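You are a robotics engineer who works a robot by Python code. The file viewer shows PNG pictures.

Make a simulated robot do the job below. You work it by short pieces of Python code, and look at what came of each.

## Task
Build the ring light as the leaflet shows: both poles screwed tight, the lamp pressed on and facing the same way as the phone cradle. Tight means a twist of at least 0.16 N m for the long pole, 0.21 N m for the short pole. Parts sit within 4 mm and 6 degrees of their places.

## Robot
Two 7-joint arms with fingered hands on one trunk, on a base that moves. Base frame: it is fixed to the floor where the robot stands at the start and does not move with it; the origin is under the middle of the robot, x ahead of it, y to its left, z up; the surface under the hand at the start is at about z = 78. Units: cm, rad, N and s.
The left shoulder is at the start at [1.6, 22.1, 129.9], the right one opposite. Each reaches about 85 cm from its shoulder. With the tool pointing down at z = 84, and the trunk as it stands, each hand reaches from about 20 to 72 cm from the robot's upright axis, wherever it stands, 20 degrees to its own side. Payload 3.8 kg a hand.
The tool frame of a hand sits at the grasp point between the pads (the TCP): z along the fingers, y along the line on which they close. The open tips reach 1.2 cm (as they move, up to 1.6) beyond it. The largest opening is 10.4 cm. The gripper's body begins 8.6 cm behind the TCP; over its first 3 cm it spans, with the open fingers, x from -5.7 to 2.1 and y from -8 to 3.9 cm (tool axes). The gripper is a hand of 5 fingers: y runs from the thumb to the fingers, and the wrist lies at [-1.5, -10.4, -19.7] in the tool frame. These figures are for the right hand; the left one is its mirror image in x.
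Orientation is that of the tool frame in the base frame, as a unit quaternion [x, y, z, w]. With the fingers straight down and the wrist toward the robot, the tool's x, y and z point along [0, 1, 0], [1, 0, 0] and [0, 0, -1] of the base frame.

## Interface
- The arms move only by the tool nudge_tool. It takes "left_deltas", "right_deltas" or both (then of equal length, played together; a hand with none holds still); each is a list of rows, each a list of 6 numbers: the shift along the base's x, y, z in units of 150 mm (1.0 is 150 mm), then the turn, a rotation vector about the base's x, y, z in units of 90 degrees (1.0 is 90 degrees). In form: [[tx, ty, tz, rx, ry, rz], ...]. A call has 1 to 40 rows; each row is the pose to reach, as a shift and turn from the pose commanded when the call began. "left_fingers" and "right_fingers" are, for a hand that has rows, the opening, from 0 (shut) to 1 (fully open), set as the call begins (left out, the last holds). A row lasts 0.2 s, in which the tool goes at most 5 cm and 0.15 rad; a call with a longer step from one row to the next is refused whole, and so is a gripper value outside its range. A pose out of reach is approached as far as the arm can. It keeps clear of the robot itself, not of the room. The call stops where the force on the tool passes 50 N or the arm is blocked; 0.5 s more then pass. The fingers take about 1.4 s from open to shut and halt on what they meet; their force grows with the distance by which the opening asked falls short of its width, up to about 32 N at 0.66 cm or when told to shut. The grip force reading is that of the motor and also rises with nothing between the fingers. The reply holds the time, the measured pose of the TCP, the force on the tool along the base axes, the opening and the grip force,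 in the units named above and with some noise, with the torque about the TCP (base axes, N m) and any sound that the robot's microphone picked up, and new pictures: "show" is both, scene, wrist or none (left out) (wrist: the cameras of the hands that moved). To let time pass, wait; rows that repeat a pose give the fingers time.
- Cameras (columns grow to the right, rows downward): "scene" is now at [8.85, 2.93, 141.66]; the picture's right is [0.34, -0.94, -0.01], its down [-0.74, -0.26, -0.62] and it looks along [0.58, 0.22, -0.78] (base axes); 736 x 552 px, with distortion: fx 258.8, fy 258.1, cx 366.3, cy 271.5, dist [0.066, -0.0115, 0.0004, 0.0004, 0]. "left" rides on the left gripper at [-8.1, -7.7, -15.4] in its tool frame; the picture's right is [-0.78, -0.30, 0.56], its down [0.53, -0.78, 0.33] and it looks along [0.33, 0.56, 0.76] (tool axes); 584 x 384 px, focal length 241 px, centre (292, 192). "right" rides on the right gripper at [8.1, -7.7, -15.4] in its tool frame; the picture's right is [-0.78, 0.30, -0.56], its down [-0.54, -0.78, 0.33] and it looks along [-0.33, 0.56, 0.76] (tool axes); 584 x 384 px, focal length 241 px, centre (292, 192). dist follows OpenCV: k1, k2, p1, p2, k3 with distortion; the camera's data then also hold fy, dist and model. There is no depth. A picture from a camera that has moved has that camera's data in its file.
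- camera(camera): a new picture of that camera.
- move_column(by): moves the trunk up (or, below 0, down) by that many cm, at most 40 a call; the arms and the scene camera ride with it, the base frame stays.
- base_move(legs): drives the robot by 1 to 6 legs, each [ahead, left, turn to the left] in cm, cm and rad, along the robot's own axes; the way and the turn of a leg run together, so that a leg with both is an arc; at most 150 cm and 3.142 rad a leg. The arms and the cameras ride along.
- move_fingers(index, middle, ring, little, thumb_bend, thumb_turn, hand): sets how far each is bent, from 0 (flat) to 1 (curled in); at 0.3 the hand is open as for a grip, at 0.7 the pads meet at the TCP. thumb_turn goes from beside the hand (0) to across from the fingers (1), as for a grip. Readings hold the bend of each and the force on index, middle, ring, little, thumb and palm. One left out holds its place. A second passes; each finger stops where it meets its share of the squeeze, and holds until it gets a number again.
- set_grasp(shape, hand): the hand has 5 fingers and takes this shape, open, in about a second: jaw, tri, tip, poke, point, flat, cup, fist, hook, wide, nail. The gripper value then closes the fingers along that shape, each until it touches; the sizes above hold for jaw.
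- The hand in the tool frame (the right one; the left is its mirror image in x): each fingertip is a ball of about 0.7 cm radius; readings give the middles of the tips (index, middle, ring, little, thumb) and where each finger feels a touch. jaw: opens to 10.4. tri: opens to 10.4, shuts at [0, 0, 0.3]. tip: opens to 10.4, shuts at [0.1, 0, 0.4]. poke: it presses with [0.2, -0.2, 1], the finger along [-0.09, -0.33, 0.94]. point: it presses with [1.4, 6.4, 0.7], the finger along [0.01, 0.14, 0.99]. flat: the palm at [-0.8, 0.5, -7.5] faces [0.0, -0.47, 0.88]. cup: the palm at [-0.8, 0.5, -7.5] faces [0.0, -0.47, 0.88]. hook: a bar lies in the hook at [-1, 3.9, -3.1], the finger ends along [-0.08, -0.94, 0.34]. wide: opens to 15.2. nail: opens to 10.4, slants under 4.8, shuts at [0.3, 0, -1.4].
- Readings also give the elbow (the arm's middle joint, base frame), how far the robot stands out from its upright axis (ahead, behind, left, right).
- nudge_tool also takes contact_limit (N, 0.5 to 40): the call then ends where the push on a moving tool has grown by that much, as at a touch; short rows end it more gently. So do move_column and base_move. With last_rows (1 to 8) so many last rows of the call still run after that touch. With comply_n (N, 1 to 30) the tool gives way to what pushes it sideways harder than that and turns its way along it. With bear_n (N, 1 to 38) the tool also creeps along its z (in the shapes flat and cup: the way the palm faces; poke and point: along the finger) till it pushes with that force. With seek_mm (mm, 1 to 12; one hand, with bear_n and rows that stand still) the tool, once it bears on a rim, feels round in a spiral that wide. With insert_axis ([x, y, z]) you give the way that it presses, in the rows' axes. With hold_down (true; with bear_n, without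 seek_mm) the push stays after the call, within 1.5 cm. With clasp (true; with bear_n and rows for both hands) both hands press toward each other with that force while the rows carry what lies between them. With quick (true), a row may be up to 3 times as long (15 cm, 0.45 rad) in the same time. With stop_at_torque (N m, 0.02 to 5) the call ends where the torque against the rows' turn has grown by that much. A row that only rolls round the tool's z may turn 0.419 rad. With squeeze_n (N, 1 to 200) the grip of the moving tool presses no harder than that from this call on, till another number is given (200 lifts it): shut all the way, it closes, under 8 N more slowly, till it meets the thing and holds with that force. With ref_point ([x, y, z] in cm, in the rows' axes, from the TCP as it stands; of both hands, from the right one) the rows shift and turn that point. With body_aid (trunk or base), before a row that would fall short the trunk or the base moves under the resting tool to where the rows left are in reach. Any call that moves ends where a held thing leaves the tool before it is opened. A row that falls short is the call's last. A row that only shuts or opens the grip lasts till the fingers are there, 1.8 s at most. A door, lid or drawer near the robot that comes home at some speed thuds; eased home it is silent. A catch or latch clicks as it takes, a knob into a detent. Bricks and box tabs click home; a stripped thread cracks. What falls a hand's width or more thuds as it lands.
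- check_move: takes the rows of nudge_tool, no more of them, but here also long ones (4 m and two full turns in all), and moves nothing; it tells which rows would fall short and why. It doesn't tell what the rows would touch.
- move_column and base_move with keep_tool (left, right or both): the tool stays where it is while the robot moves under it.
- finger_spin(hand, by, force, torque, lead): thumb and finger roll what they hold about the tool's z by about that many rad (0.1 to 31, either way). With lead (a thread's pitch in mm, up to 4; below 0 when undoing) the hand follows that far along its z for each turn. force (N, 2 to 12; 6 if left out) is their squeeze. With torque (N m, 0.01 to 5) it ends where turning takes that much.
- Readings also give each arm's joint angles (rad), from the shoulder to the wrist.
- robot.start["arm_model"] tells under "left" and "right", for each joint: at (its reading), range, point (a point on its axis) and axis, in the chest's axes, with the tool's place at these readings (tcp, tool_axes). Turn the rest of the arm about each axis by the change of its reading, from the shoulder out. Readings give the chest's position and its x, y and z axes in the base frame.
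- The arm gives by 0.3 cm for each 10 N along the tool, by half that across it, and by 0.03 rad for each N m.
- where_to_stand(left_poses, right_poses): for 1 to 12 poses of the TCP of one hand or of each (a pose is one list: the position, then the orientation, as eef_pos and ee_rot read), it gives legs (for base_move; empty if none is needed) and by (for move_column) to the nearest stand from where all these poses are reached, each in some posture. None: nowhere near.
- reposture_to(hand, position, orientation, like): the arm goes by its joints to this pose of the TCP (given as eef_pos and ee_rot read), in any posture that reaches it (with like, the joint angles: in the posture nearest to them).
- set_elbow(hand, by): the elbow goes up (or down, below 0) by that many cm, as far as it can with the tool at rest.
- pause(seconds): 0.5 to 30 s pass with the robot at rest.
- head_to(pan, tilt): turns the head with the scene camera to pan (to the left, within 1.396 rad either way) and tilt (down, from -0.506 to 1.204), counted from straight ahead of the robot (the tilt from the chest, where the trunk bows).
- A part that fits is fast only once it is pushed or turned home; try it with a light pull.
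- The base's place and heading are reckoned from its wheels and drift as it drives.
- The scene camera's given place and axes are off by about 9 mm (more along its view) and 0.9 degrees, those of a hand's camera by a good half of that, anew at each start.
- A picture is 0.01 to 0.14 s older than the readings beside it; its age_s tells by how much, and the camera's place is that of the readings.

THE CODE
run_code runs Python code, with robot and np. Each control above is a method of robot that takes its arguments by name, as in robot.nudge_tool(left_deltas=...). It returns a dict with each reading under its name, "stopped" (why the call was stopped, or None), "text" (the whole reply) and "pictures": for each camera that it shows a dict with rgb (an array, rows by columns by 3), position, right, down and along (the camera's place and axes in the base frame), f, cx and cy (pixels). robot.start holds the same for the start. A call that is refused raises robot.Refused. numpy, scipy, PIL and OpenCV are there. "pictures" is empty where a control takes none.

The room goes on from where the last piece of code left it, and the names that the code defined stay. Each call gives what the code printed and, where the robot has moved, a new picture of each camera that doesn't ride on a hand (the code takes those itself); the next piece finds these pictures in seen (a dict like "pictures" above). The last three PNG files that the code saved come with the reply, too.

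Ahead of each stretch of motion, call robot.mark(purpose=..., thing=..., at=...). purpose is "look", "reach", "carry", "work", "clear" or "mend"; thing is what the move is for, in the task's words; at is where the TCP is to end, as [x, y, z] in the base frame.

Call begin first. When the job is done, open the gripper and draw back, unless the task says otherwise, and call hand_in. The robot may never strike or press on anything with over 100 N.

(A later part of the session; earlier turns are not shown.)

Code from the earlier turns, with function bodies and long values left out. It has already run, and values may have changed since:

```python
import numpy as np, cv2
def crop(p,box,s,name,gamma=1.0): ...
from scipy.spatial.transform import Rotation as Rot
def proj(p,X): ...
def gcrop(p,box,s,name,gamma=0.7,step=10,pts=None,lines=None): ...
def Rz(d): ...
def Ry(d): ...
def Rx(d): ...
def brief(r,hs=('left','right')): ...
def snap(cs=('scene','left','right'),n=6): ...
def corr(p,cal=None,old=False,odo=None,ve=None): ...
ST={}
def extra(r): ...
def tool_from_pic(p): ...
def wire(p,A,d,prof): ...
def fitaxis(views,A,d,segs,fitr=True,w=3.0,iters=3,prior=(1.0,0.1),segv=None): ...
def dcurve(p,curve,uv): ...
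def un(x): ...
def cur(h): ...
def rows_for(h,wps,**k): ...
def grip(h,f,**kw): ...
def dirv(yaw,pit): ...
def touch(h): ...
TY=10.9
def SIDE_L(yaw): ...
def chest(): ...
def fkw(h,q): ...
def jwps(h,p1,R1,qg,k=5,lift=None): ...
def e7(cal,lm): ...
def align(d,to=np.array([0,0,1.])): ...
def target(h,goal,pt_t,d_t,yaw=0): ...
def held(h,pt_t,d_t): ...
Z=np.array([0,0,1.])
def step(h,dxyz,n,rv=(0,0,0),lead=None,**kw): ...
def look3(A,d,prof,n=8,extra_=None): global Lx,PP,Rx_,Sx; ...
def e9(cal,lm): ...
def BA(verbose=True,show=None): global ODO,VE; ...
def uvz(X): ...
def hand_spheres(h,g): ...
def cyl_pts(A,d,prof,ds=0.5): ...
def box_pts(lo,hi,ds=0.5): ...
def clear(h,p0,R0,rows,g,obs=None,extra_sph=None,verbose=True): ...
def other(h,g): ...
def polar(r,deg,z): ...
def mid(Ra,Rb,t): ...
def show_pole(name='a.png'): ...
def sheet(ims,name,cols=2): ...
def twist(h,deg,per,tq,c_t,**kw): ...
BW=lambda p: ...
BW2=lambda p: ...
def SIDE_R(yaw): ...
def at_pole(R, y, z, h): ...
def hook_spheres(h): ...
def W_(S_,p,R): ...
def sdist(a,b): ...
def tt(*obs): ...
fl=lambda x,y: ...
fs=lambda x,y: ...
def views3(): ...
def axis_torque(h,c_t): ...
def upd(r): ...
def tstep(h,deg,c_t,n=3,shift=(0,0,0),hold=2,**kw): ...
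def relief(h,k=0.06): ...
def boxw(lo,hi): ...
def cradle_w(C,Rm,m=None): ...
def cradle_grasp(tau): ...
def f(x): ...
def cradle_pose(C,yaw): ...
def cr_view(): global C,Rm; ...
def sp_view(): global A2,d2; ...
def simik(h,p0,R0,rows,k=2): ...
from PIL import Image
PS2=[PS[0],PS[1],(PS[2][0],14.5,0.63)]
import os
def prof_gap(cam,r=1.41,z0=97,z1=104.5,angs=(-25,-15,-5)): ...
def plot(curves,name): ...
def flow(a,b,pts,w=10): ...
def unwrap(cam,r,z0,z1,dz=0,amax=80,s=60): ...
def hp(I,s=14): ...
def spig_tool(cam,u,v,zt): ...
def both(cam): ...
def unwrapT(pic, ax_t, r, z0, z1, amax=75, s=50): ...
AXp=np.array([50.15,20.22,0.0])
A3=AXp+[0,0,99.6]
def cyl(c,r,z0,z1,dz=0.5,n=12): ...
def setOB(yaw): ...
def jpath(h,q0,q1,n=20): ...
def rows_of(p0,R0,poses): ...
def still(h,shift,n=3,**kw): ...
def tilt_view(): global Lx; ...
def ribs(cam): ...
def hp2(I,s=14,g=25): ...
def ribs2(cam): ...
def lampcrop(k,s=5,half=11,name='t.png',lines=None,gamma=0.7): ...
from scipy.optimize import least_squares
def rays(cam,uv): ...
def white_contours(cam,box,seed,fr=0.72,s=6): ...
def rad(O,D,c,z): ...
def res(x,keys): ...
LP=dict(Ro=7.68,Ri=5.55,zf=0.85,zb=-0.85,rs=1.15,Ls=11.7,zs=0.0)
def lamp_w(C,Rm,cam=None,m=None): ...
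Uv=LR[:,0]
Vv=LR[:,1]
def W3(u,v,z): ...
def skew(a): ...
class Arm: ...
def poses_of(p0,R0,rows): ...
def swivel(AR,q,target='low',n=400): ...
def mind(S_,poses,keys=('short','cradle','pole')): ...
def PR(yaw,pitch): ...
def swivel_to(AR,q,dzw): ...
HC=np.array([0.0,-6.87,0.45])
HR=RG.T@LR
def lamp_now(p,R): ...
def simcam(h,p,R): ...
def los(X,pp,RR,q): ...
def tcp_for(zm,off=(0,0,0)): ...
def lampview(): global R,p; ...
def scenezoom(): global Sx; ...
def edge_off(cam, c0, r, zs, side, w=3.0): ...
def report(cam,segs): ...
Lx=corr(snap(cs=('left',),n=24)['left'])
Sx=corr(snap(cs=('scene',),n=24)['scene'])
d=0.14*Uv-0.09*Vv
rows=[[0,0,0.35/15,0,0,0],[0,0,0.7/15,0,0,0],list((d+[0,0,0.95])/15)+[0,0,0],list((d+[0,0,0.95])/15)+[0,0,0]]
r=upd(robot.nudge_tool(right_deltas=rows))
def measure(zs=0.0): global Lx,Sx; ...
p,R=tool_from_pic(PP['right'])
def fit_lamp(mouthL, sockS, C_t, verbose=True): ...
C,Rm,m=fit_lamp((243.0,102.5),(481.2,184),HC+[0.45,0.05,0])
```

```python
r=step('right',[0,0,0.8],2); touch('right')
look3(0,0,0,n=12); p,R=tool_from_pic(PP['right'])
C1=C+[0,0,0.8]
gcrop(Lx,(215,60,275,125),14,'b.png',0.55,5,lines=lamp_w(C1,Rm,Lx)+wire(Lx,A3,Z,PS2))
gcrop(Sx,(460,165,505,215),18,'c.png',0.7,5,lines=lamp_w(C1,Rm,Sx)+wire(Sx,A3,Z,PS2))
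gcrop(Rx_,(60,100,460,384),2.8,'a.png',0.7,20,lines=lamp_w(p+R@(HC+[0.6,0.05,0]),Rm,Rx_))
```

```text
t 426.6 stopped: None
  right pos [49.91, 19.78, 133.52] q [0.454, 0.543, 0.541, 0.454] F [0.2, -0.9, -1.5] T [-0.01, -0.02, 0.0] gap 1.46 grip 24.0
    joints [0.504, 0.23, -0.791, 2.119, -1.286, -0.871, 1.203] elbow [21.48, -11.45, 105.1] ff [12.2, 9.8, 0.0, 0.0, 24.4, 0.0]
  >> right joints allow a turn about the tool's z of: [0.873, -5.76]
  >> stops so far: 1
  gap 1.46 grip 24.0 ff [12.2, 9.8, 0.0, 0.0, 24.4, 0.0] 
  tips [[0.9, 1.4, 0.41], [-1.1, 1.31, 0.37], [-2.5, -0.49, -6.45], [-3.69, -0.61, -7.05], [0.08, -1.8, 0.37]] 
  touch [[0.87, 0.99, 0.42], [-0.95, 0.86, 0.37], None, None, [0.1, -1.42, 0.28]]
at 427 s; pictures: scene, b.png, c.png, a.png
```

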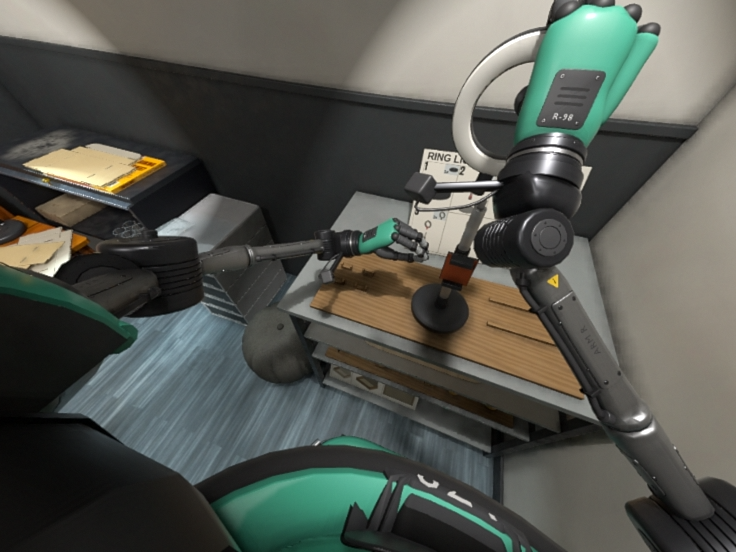

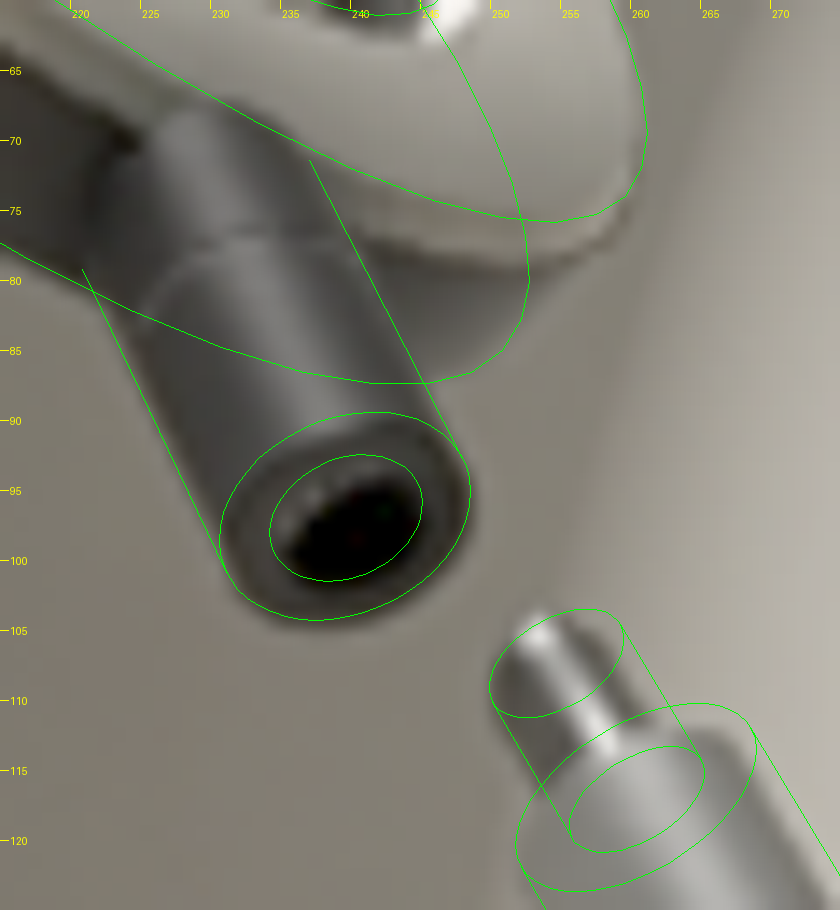

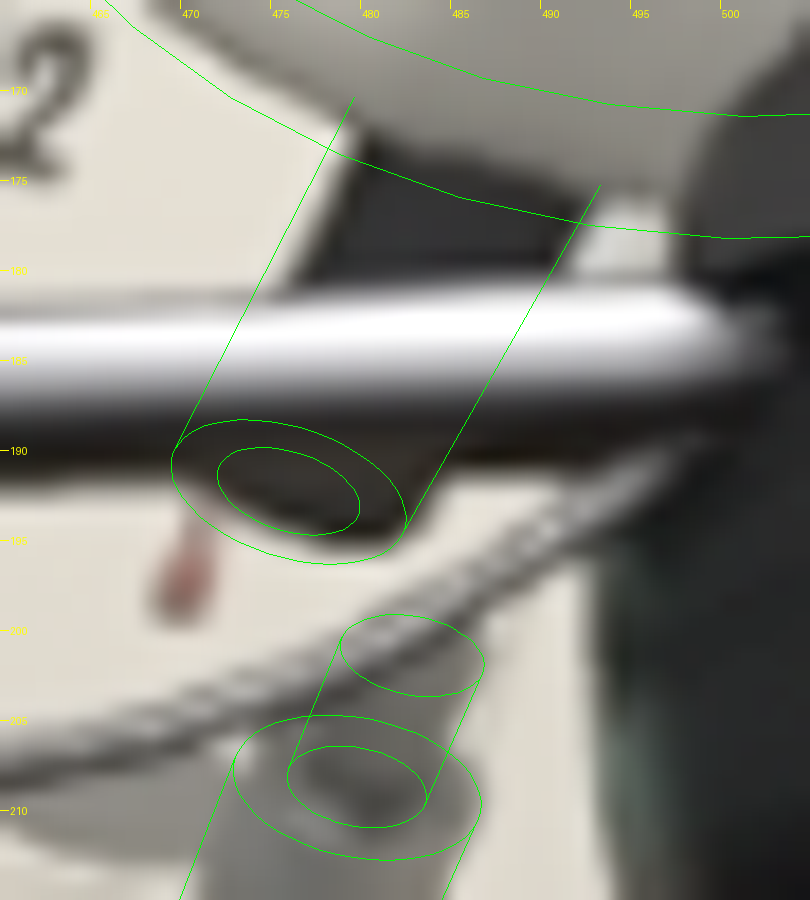

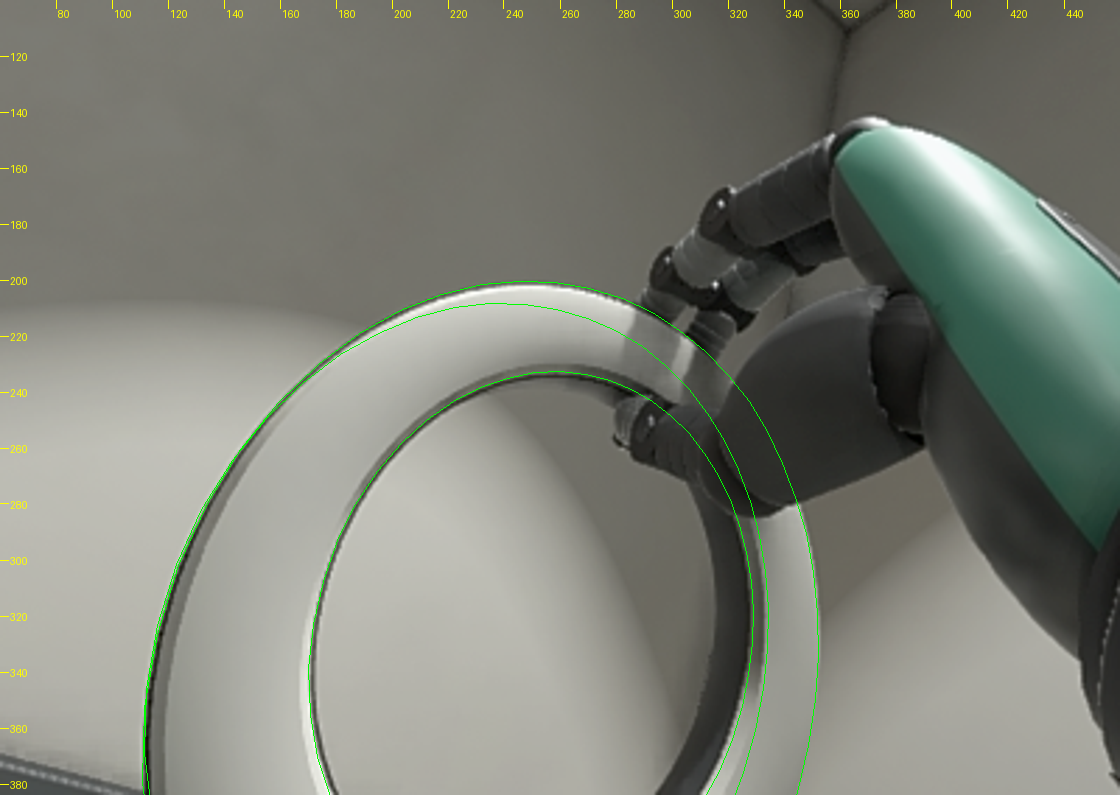

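```python
C,Rm,m=fit_lamp((240.0,97.6),(484.9,178),HC+[0.56,0.03,0])
ax=Rm[:,0]; rv=np.cross(ax,Z); Dr=Rot.from_rotvec(rv/np.linalg.norm(rv)*np.arcsin(np.linalg.norm(rv))).as_matrix()
HC2=R.T@(C-p); HR2=R.T@Rm; MT2=R.T@(m-p); print(HC2,MT2)
def lamp_now(p,R): return p+R@HC2,R@HR2
Rn=Dr@R; tgt=AXp+0.125*Uv+0.066*Vv+[0,0,115.15]; pn=tgt-Rn@MT2; print(pn-p,np.degrees(np.linalg.norm(rv)))
rows=[list((pn-p)*t/15)+list(Rot.from_matrix(Dr).as_rotvec()*t/(np.pi/2)) for t in(0.15,0.45,0.8,1,1)]
r=upd(robot.nudge_tool(right_deltas=rows)); brief(r,('right',)); touch('right'); print(uvz(np.array(ST['right_elbow'])))
MT=MT2; lampview(); scenezoom(); measure(0.45)
```

```text
[-0.04  0.11 -0.01  4.67 -1.54] [ 0.3  0.2 -0.5 -0.4  0.9 -0.1] mouth [  0.34   1.28 115.53] centre [  0.05   0.38 126.85] axis [-0.025 -0.079  0.997]
[ 0.516 -6.729  0.442] [  1.44  -18.038   0.748]
[ 0.193  0.266 -0.318] 4.760734289343271
t 427.8 stopped: None
  right pos [50.17, 19.94, 133.26] q [0.439, 0.567, 0.515, 0.47] F [-0.1, -0.3, -1.1] T [0.0, 0.02, -0.01] gap 1.46 grip 24.3
    joints [0.517, 0.253, -0.787, 2.135, -1.204, -0.848, 1.096] elbow [21.97, -11.76, 105.61] ff [11.4, 11.0, 0.0, 0.1, 24.8, 0.0]
  gap 1.46 grip 24.3 ff [11.4, 11.0, 0.0, 0.1, 24.8, 0.0] 
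  tips [[0.76, 1.44, 0.44], [-1.1, 1.31, 0.37], [-2.5, -0.49, -6.45], [-3.69, -0.61, -7.05], [0.03, -1.8, 0.23]] 
  touch [[0.85, 0.96, 0.36], [-0.98, 0.95, 0.4], None, None, [-0.03, -1.39, 0.32]]
[ 19.35  -15.702 105.61 ]
mouth-axis (U,V,z) [  0.1   -0.15 115.13] yaw -1.1 y [0.031 0.079 0.996]
left
  tube hi  right (0.927, 67, 142) left (1.233, 70, 102) centre(+right) -0.153 radius 1.080
  spigot   right (0.42, 64, 117) left (0.712, 59, 71) centre(+right) -0.146 radius 0.566
  socket   right (1.141, 35, 76) left (0.929, 17, 67) centre(+right) 0.106 radius 1.035
scene
  tube lo  right (0.978, 81, 193) left (1.149, 80, 197) centre(+right) -0.086 radius 1.063
  tube hi  right (0.992, 81, 196) left (1.191, 76, 200) centre(+right) -0.100 radius 1.091
  socket   right (1.322, 204, 106) left (0.735, 143, 182) centre(+right) 0.294 radius 1.028
at 428 s; pictures: scene, a.png, b.png, c.png
```

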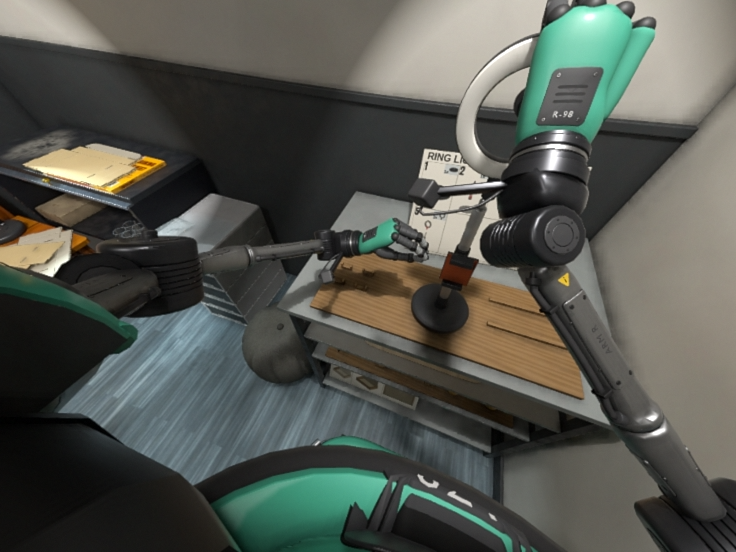

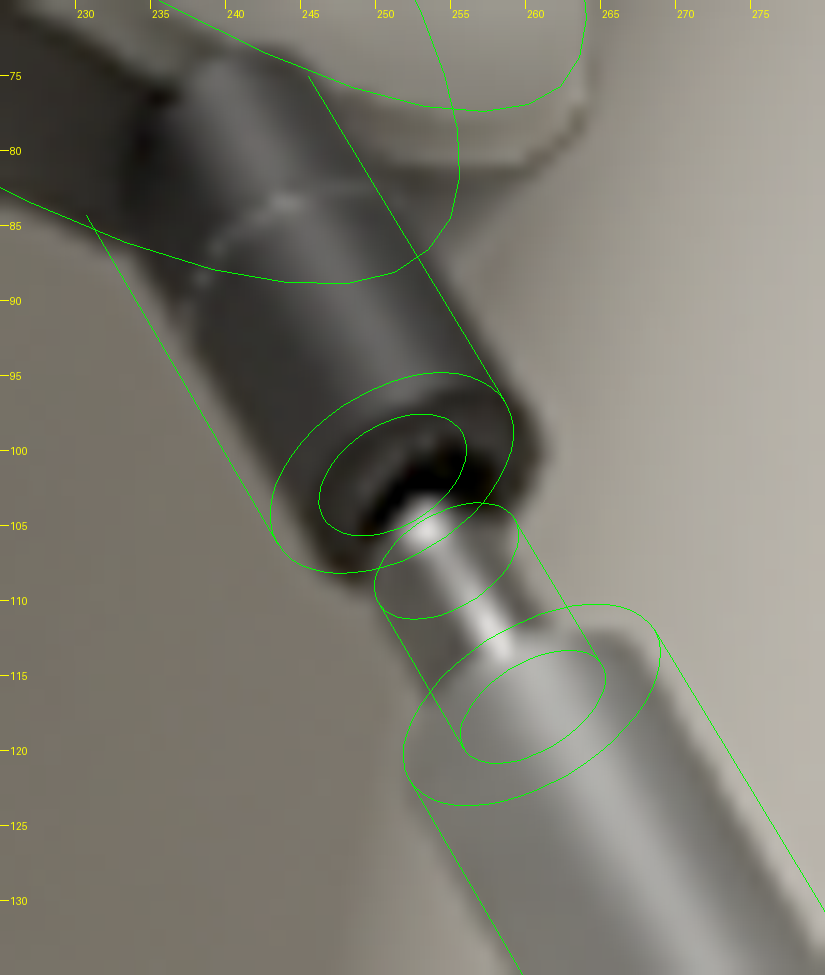

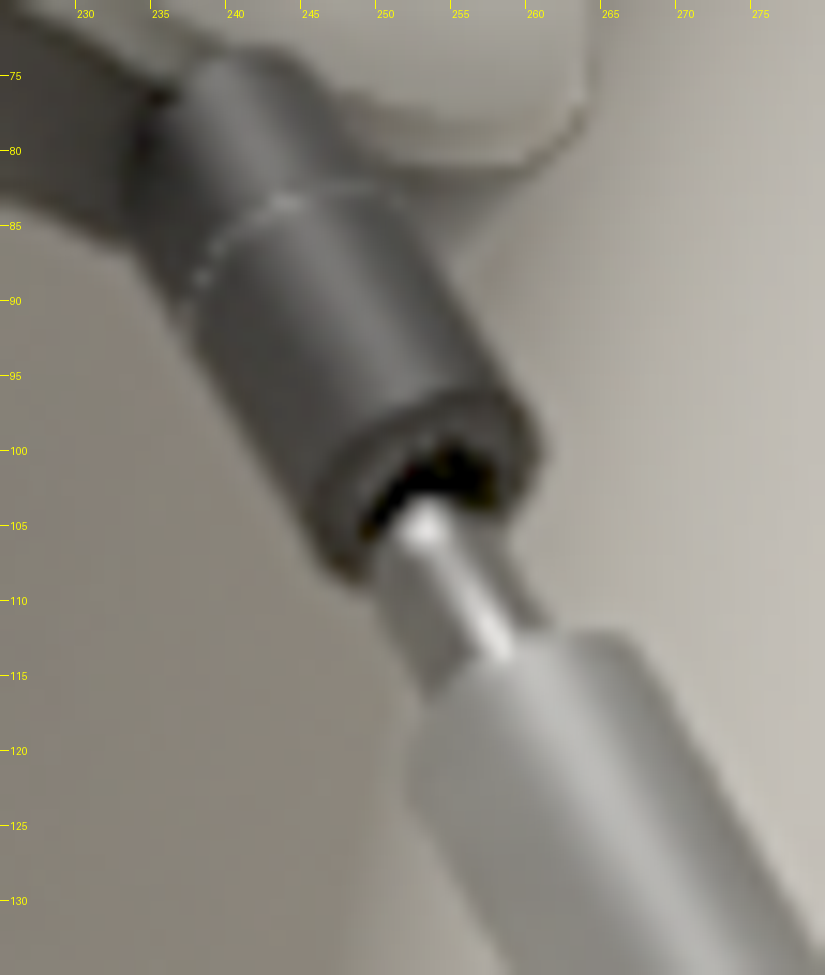

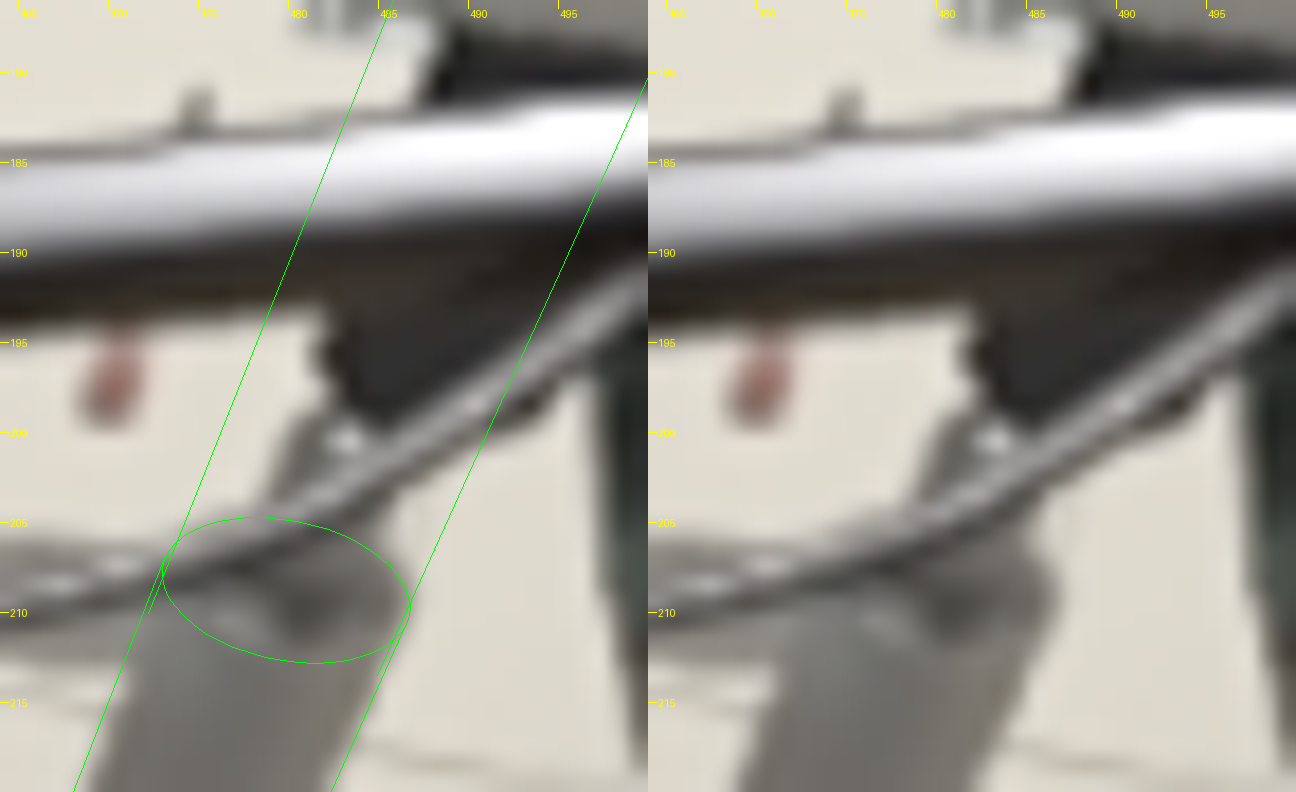

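```python
r=step('right',0.40*Vv+0.06*Uv,3)
def measure(zs=0.0):
    global Lx,Sx
    Lx=corr(snap(cs=('left',),n=20)['left']); Sx=corr(snap(cs=('scene',),n=20)['scene'])
    print('left'); report(Lx,[('spigot',0.6,np.arange(113.4,113.85,0.05)),('socket',1.05,np.arange(115.0,115.7,0.1)+zs),('sock hi',1.05,np.arange(116.2,116.9,0.1)+zs)])
    print('scene'); report(Sx,[('tube hi',1.1,np.arange(109,111.5,0.1)),('socket',1.05,np.arange(114.8,115.2,0.05)+zs),('sock hi',1.05,np.arange(117.4,117.8,0.05)+zs)])
lampview(); scenezoom(); measure(0.45)
```

```text
t 428.6 stopped: None
  right pos [50.15, 20.32, 133.06] q [0.439, 0.566, 0.515, 0.47] F [0.0, 0.8, -1.4] T [-0.04, -0.04, 0.04] gap 1.46 grip 23.9
    joints [0.518, 0.243, -0.792, 2.124, -1.215, -0.85, 1.101] elbow [22.0, -11.65, 105.46] ff [11.6, 11.0, 0.0, 0.0, 24.8, 0.0]
  >> right joints allow a turn about the tool's z of: [0.873, -5.585]
  >> stops so far: 1
mouth-axis (U,V,z) [  0.32   0.29 115.03] yaw -1.0 y [0.029 0.076 0.997]
left
  spigot   right (0.412, 62, 117) left (0.194, 61, 71) centre(+right) 0.109 radius 0.303
  socket   right (0.931, 21, 82) left (1.166, 16, 68) centre(+right) -0.117 radius 1.048
  sock hi  right (0.866, 24, 48) left (1.192, 15, 67) centre(+right) -0.163 radius 1.029
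scene
  tube hi  right (1.0, 81, 181) left (1.143, 76, 188) centre(+right) -0.072 radius 1.071
  socket   right (0.743, 109, 18) left (1.084, 23, 58) centre(+right) -0.171 radius 0.913
  sock hi  right (0.734, 113, 17) left (1.09, 21, 164) centre(+right) -0.178 radius 0.912
at 429 s; pictures: scene, a.png, b.png, c.png
```

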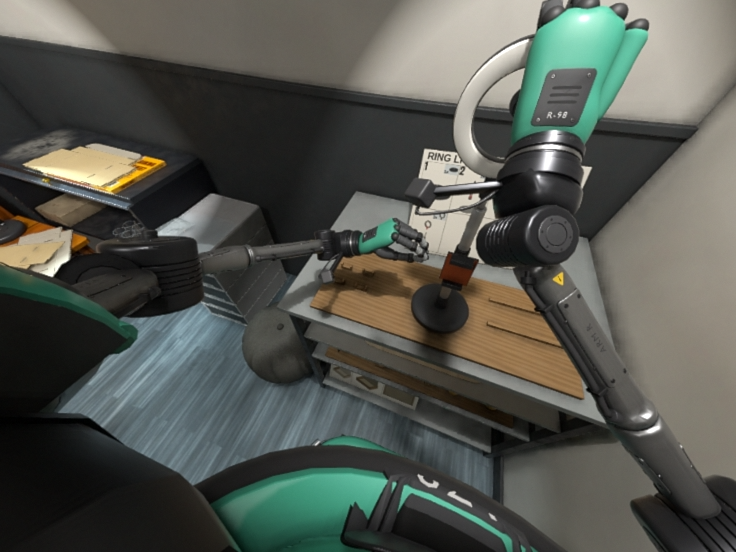

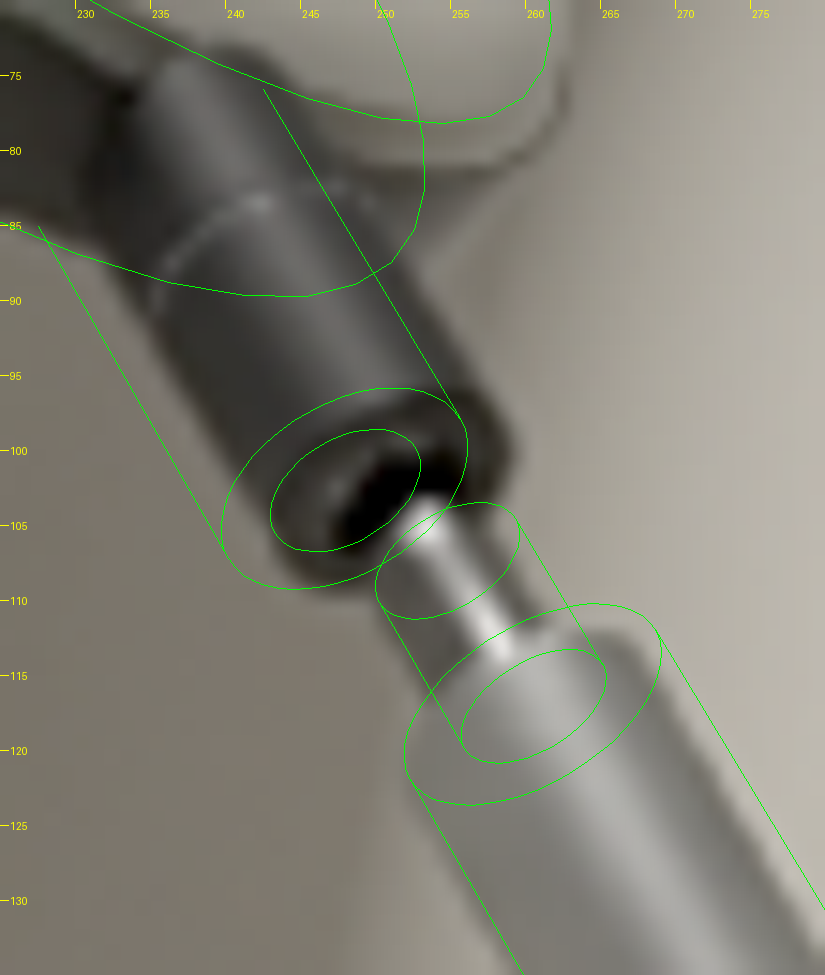

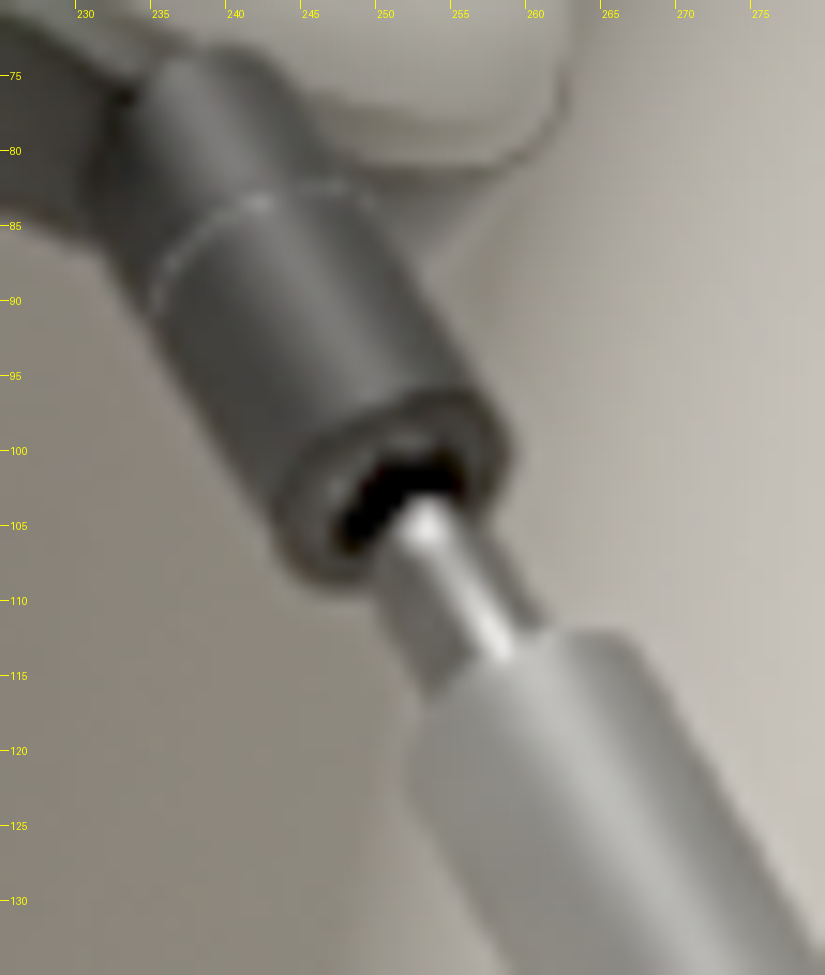

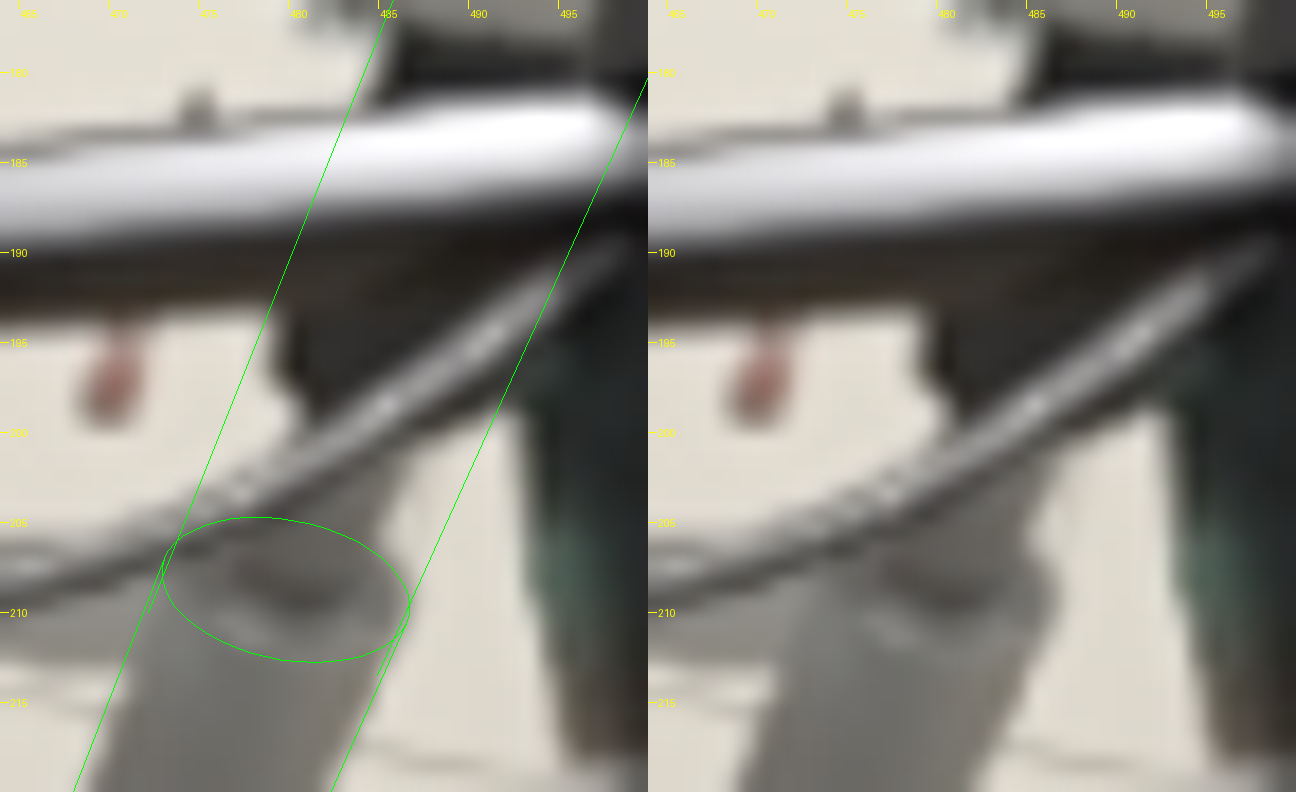

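```python
robot.mark(purpose='work',thing='lamp',at=list(p+[0,0,-2.4]))
lead=0.04*Uv+0.02*Vv
rows=[list((lead+[0,0,-z])/15)+[0,0,0] for z in np.arange(0.15,2.6,0.2)]
r=upd(robot.nudge_tool(right_deltas=rows,contact_limit=3.5)); brief(r,('right',)); extra(r); touch('right')
lampview(); scenezoom(); measure(-0.2)
```

```text
t 432.2 stopped: stopped in row 13 (right hand): the force on the tool changed by as much as was asked; the commanded pose now lies on the row's line, as far along as the tool got
  right pos [49.97, 20.29, 130.89] q [0.439, 0.565, 0.517, 0.47] F [-1.0, -1.2, 1.5] T [0.12, -0.06, 0.02] gap 1.42 grip 24.4
    joints [0.473, 0.264, -0.812, 2.105, -1.306, -0.846, 1.192] elbow [20.77, -12.0, 104.67] ff [12.5, 12.8, 0.0, 0.0, 24.3, 0.0]
  >> right joints allow a turn about the tool's z of: [0.873, -5.585]
  >> heard: snap
  >> stops so far: 1
  >> stopped in row 13 (right hand): the force on the tool changed by as much as was asked; the commanded pose now lies on the row's line, as far along as the tool got
  gap 1.42 grip 24.4 ff [12.5, 12.8, 0.0, 0.0, 24.3, 0.0] 
  tips [[0.92, 1.42, 0.36], [-0.85, 1.3, 0.41], [-2.5, -0.49, -6.45], [-3.69, -0.61, -7.05], [0.03, -1.8, 0.23]] 
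  touch [[0.69, 1.0, 0.41], [-0.74, 0.95, 0.41], None, None, [-0.02, -1.41, 0.32]]
mouth-axis (U,V,z) [  0.16   0.32 112.81] yaw -1.0 y [0.028 0.075 0.997]
left
  spigot   right (0.837, 44, 125) left (0.304, 50, 17) centre(+right) 0.266 radius 0.571
  socket   right (0.772, 24, 58) left (1.289, 17, 72) centre(+right) -0.258 radius 1.030
  sock hi  right (0.821, 23, 92) left (1.33, 10, 40) centre(+right) -0.255 radius 1.075
scene
  tube hi  right (0.948, 84, 144) left (1.178, 81, 182) centre(+right) -0.115 radius 1.063
  socket   right (1.367, 26, 13) left (1.139, 25, 207) centre(+right) 0.114 radius 1.253
  sock hi  right (0.691, 61, 33) left (1.035, 111, 114) centre(+right) -0.172 radius 0.863
at 432 s; pictures: scene, a.png, b.png, c.png
```

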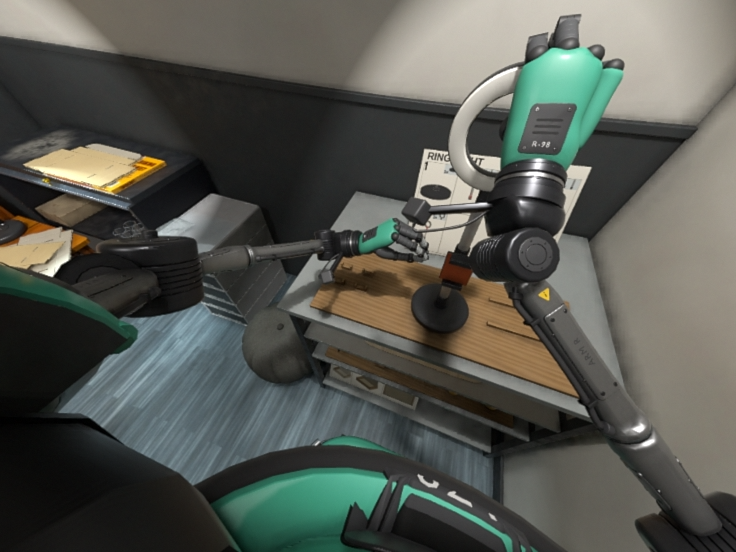

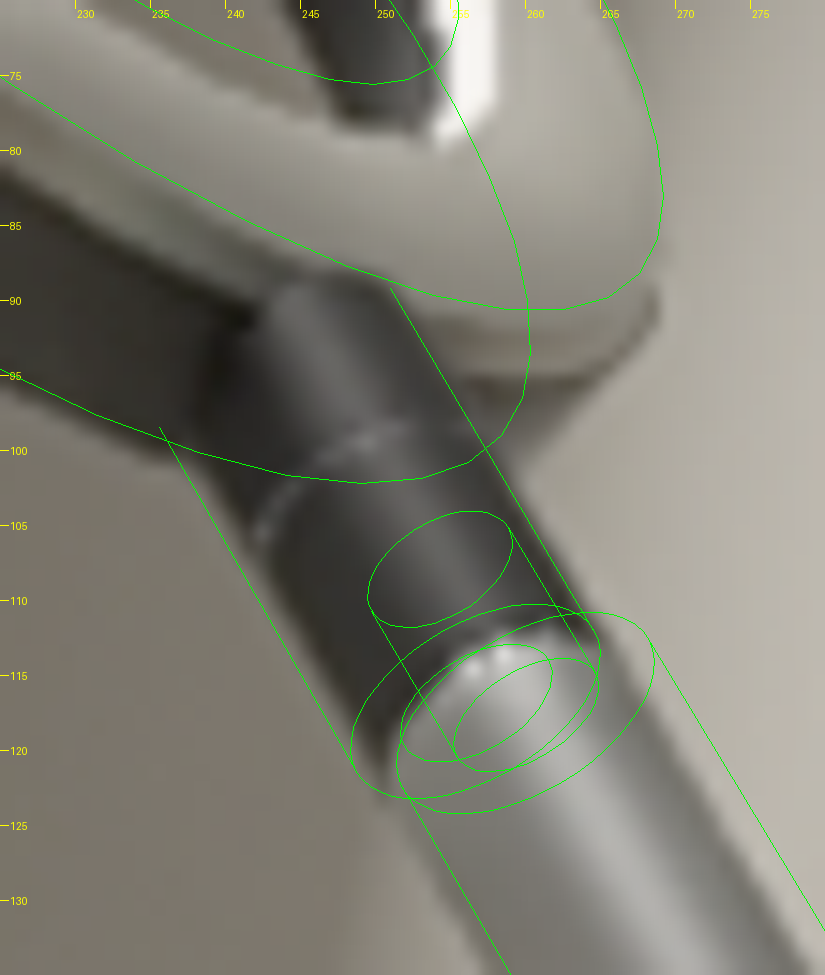

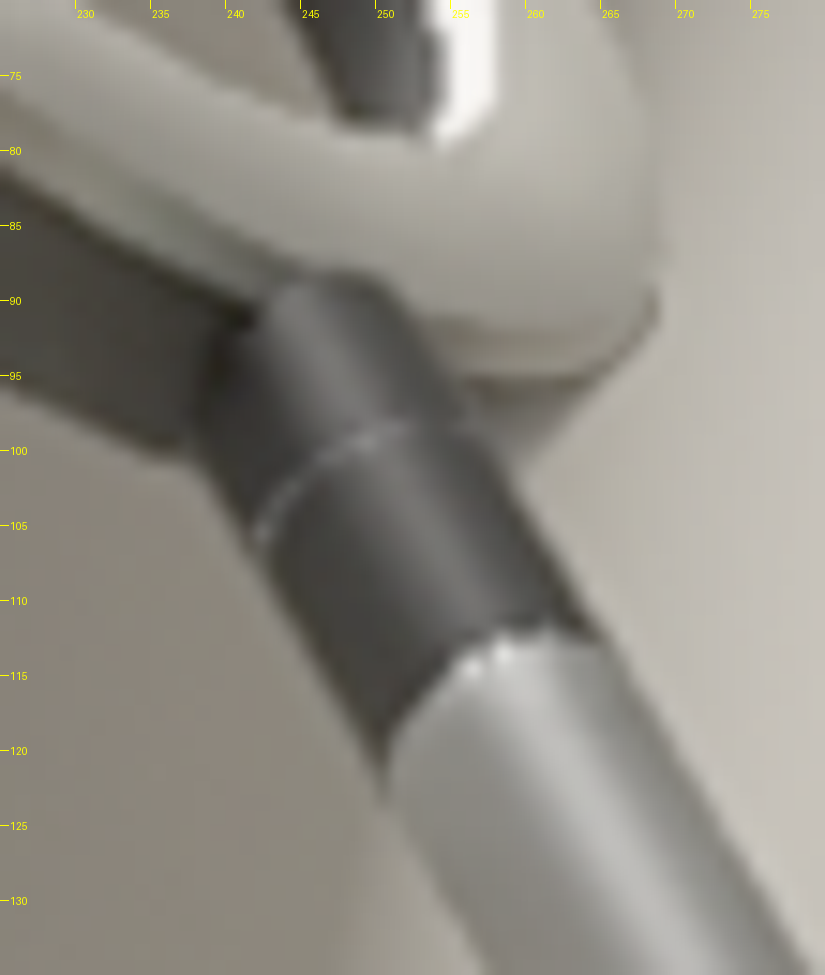

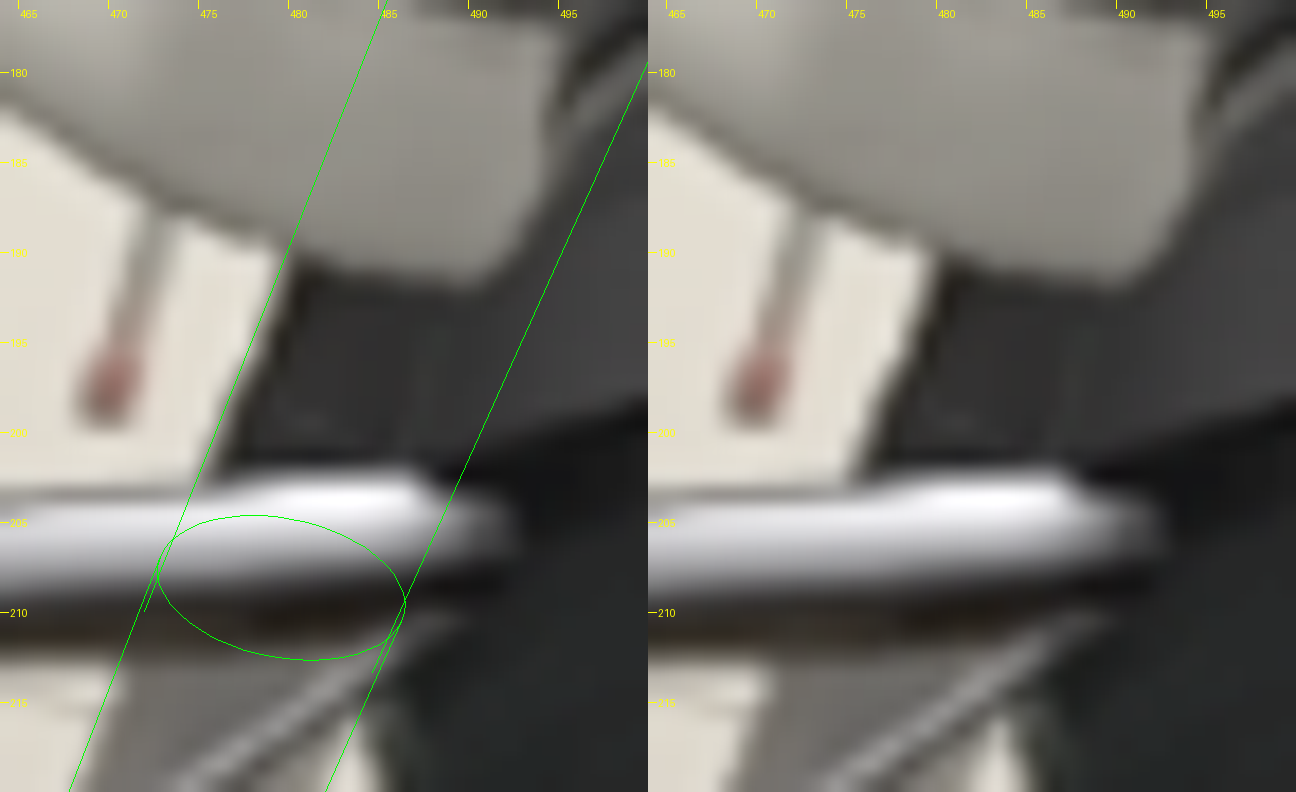

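```python
r=upd(robot.nudge_tool(right_deltas=[[0]*6]*6,bear_n=13,insert_axis=[0,0,-1])); brief(r,('right',)); extra(r); print(r.get('right_mean force'))
La=corr(snap(cs=('left',),n=12)['left'])
rows=[[0,0,z/15,0,0,0] for z in(0.3,0.6,0.85,1.05)]+[[0,0,1.05/15,0,0,0]]*2
r=upd(robot.nudge_tool(right_deltas=rows)); brief(r,('right',)); extra(r); print(r.get('right_mean force')); touch('right')
Lb=corr(snap(cs=('left',),n=12)['left'])
im=Image.new('RGB',(1500,900))
for i,cam in enumerate((La,Lb)): im.paste(crop(cam,(230,80,280,140),15,'t.png',0.5),(750*i,0))
os.remove('t.png'); im.save('d.png')
```

```text
t 433.6 stopped: None
  right pos [49.8, 20.28, 130.72] q [0.436, 0.562, 0.518, 0.474] F [-0.5, -1.3, 10.6] T [0.14, -0.15, 0.01] gap 1.43 grip 24.2
    joints [0.468, 0.271, -0.813, 2.101, -1.332, -0.843, 1.215] elbow [20.59, -12.65, 104.77] ff [15.8, 15.0, 0.0, 0.1, 20.0, 0.1]
  >> right joints allow a turn about the tool's z of: [1.047, -5.585]
  >> stops so far: 1
[-0.8, -1.34, 7.52]
t 434.8 stopped: None
  right pos [50.14, 20.33, 131.01] q [0.438, 0.567, 0.515, 0.471] F [-1.0, 0.0, -4.9] T [0.13, 0.02, -0.03] gap 1.44 grip 23.9
    joints [0.475, 0.262, -0.808, 2.107, -1.297, -0.841, 1.178] elbow [20.99, -12.18, 105.03] ff [11.5, 10.7, 0.1, 0.1, 26.6, 0.0]
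  >> right joints allow a turn about the tool's z of: [0.873, -5.585]
  >> stops so far: 1
[-1.87, -1.08, -3.31]
  gap 1.44 grip 23.9 ff [11.5, 10.7, 0.1, 0.1, 26.6, 0.0] 
  tips [[0.84, 1.32, 0.4], [-0.98, 1.35, 0.4], [-2.5, -0.49, -6.45], [-3.69, -0.61, -7.05], [0.0, -1.92, 0.24]] 
  touch [[0.82, 0.89, 0.4], [-0.77, 0.89, 0.38], None, None, [0.01, -1.53, 0.24]]
at 435 s; pictures: scene, d.png
```

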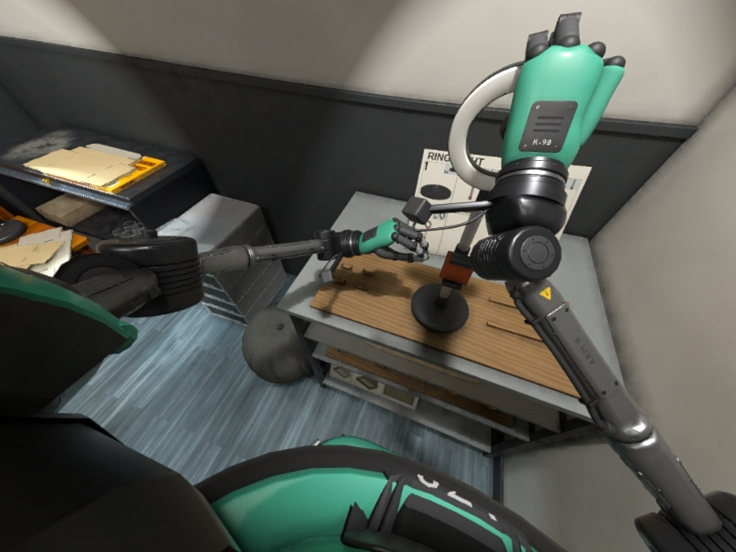

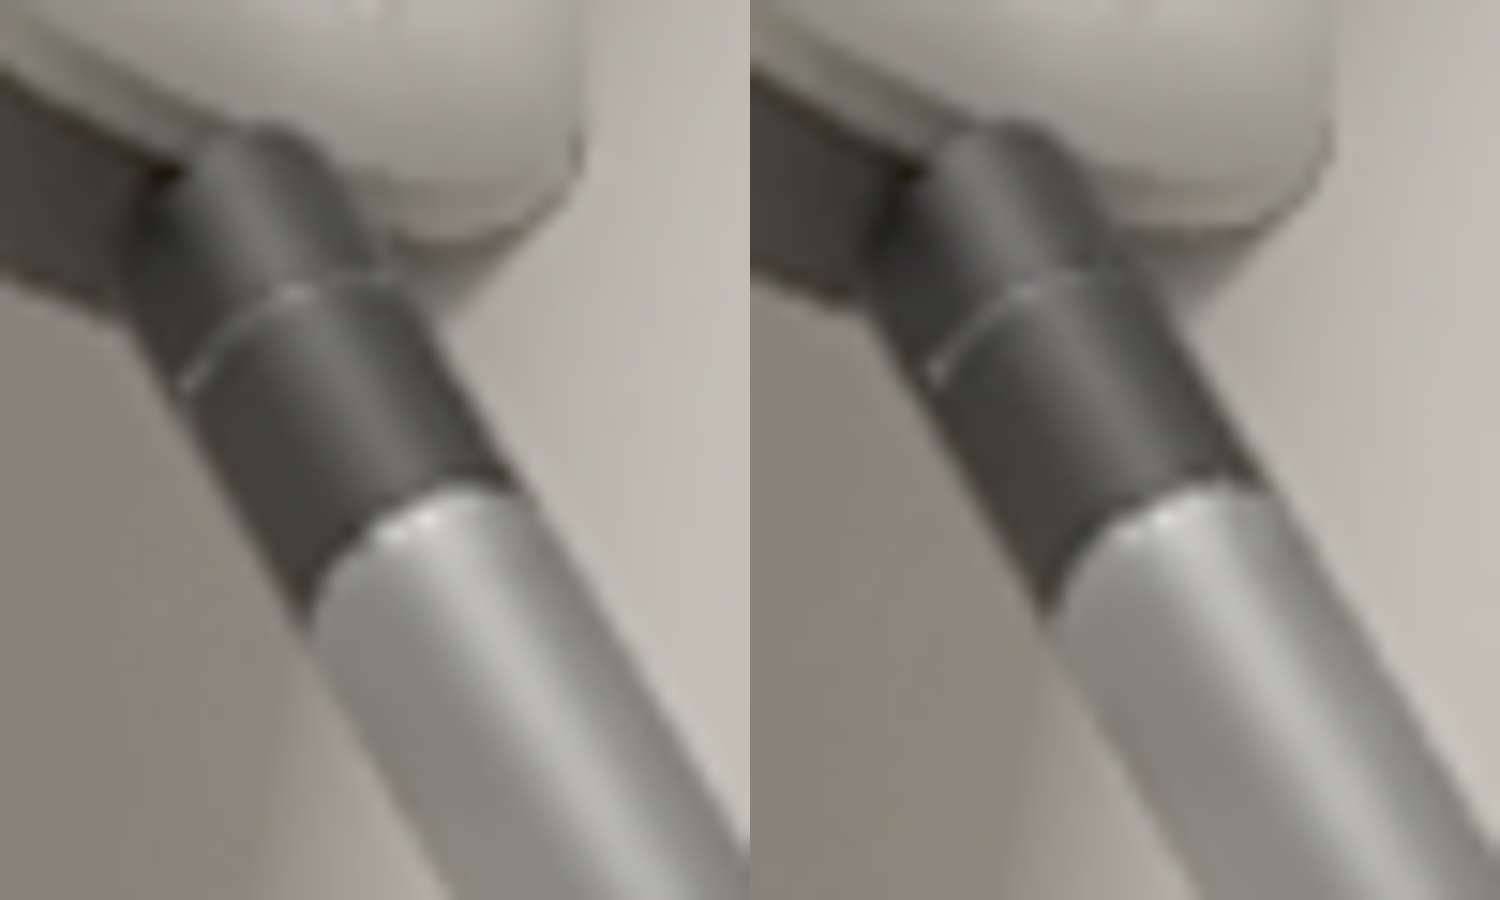

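```python
look3(0,0,0,n=12); p,R=tool_from_pic(PP['right'])
def lamp_up(face,dU=0.0,dV=0.0,zm=112.6):
    Rm=Rz(TY+face-180)@Ry(-90); return AXp+dU*Uv+dV*Vv+[0,0,zm+LP['Ls']],Rm
C,Rm=lamp_up(179,0.2,0.1); print(Rm.round(2))
gcrop(Lx,(140,0,290,135),7,'b.png',0.6,10,lines=lamp_w(C,Rm,Lx)+wire(Lx,A3,Z,PS2))
gcrop(Lx,(280,110,400,240),7,'c.png',0.6,10,lines=cradle_w(AXp+0.2*Uv+0.1*Vv+[0,0,99.6],Rz(TY+89)))
gcrop(Rx_,(60,100,460,384),2.8,'a.png',0.7,20,lines=lamp_w(C,Rm,Rx_))
```

```text
[[ 0.   -0.17 -0.99]
 [ 0.    0.99 -0.17]
 [ 1.    0.    0.  ]]
at 435 s; pictures: b.png, c.png, a.png
```

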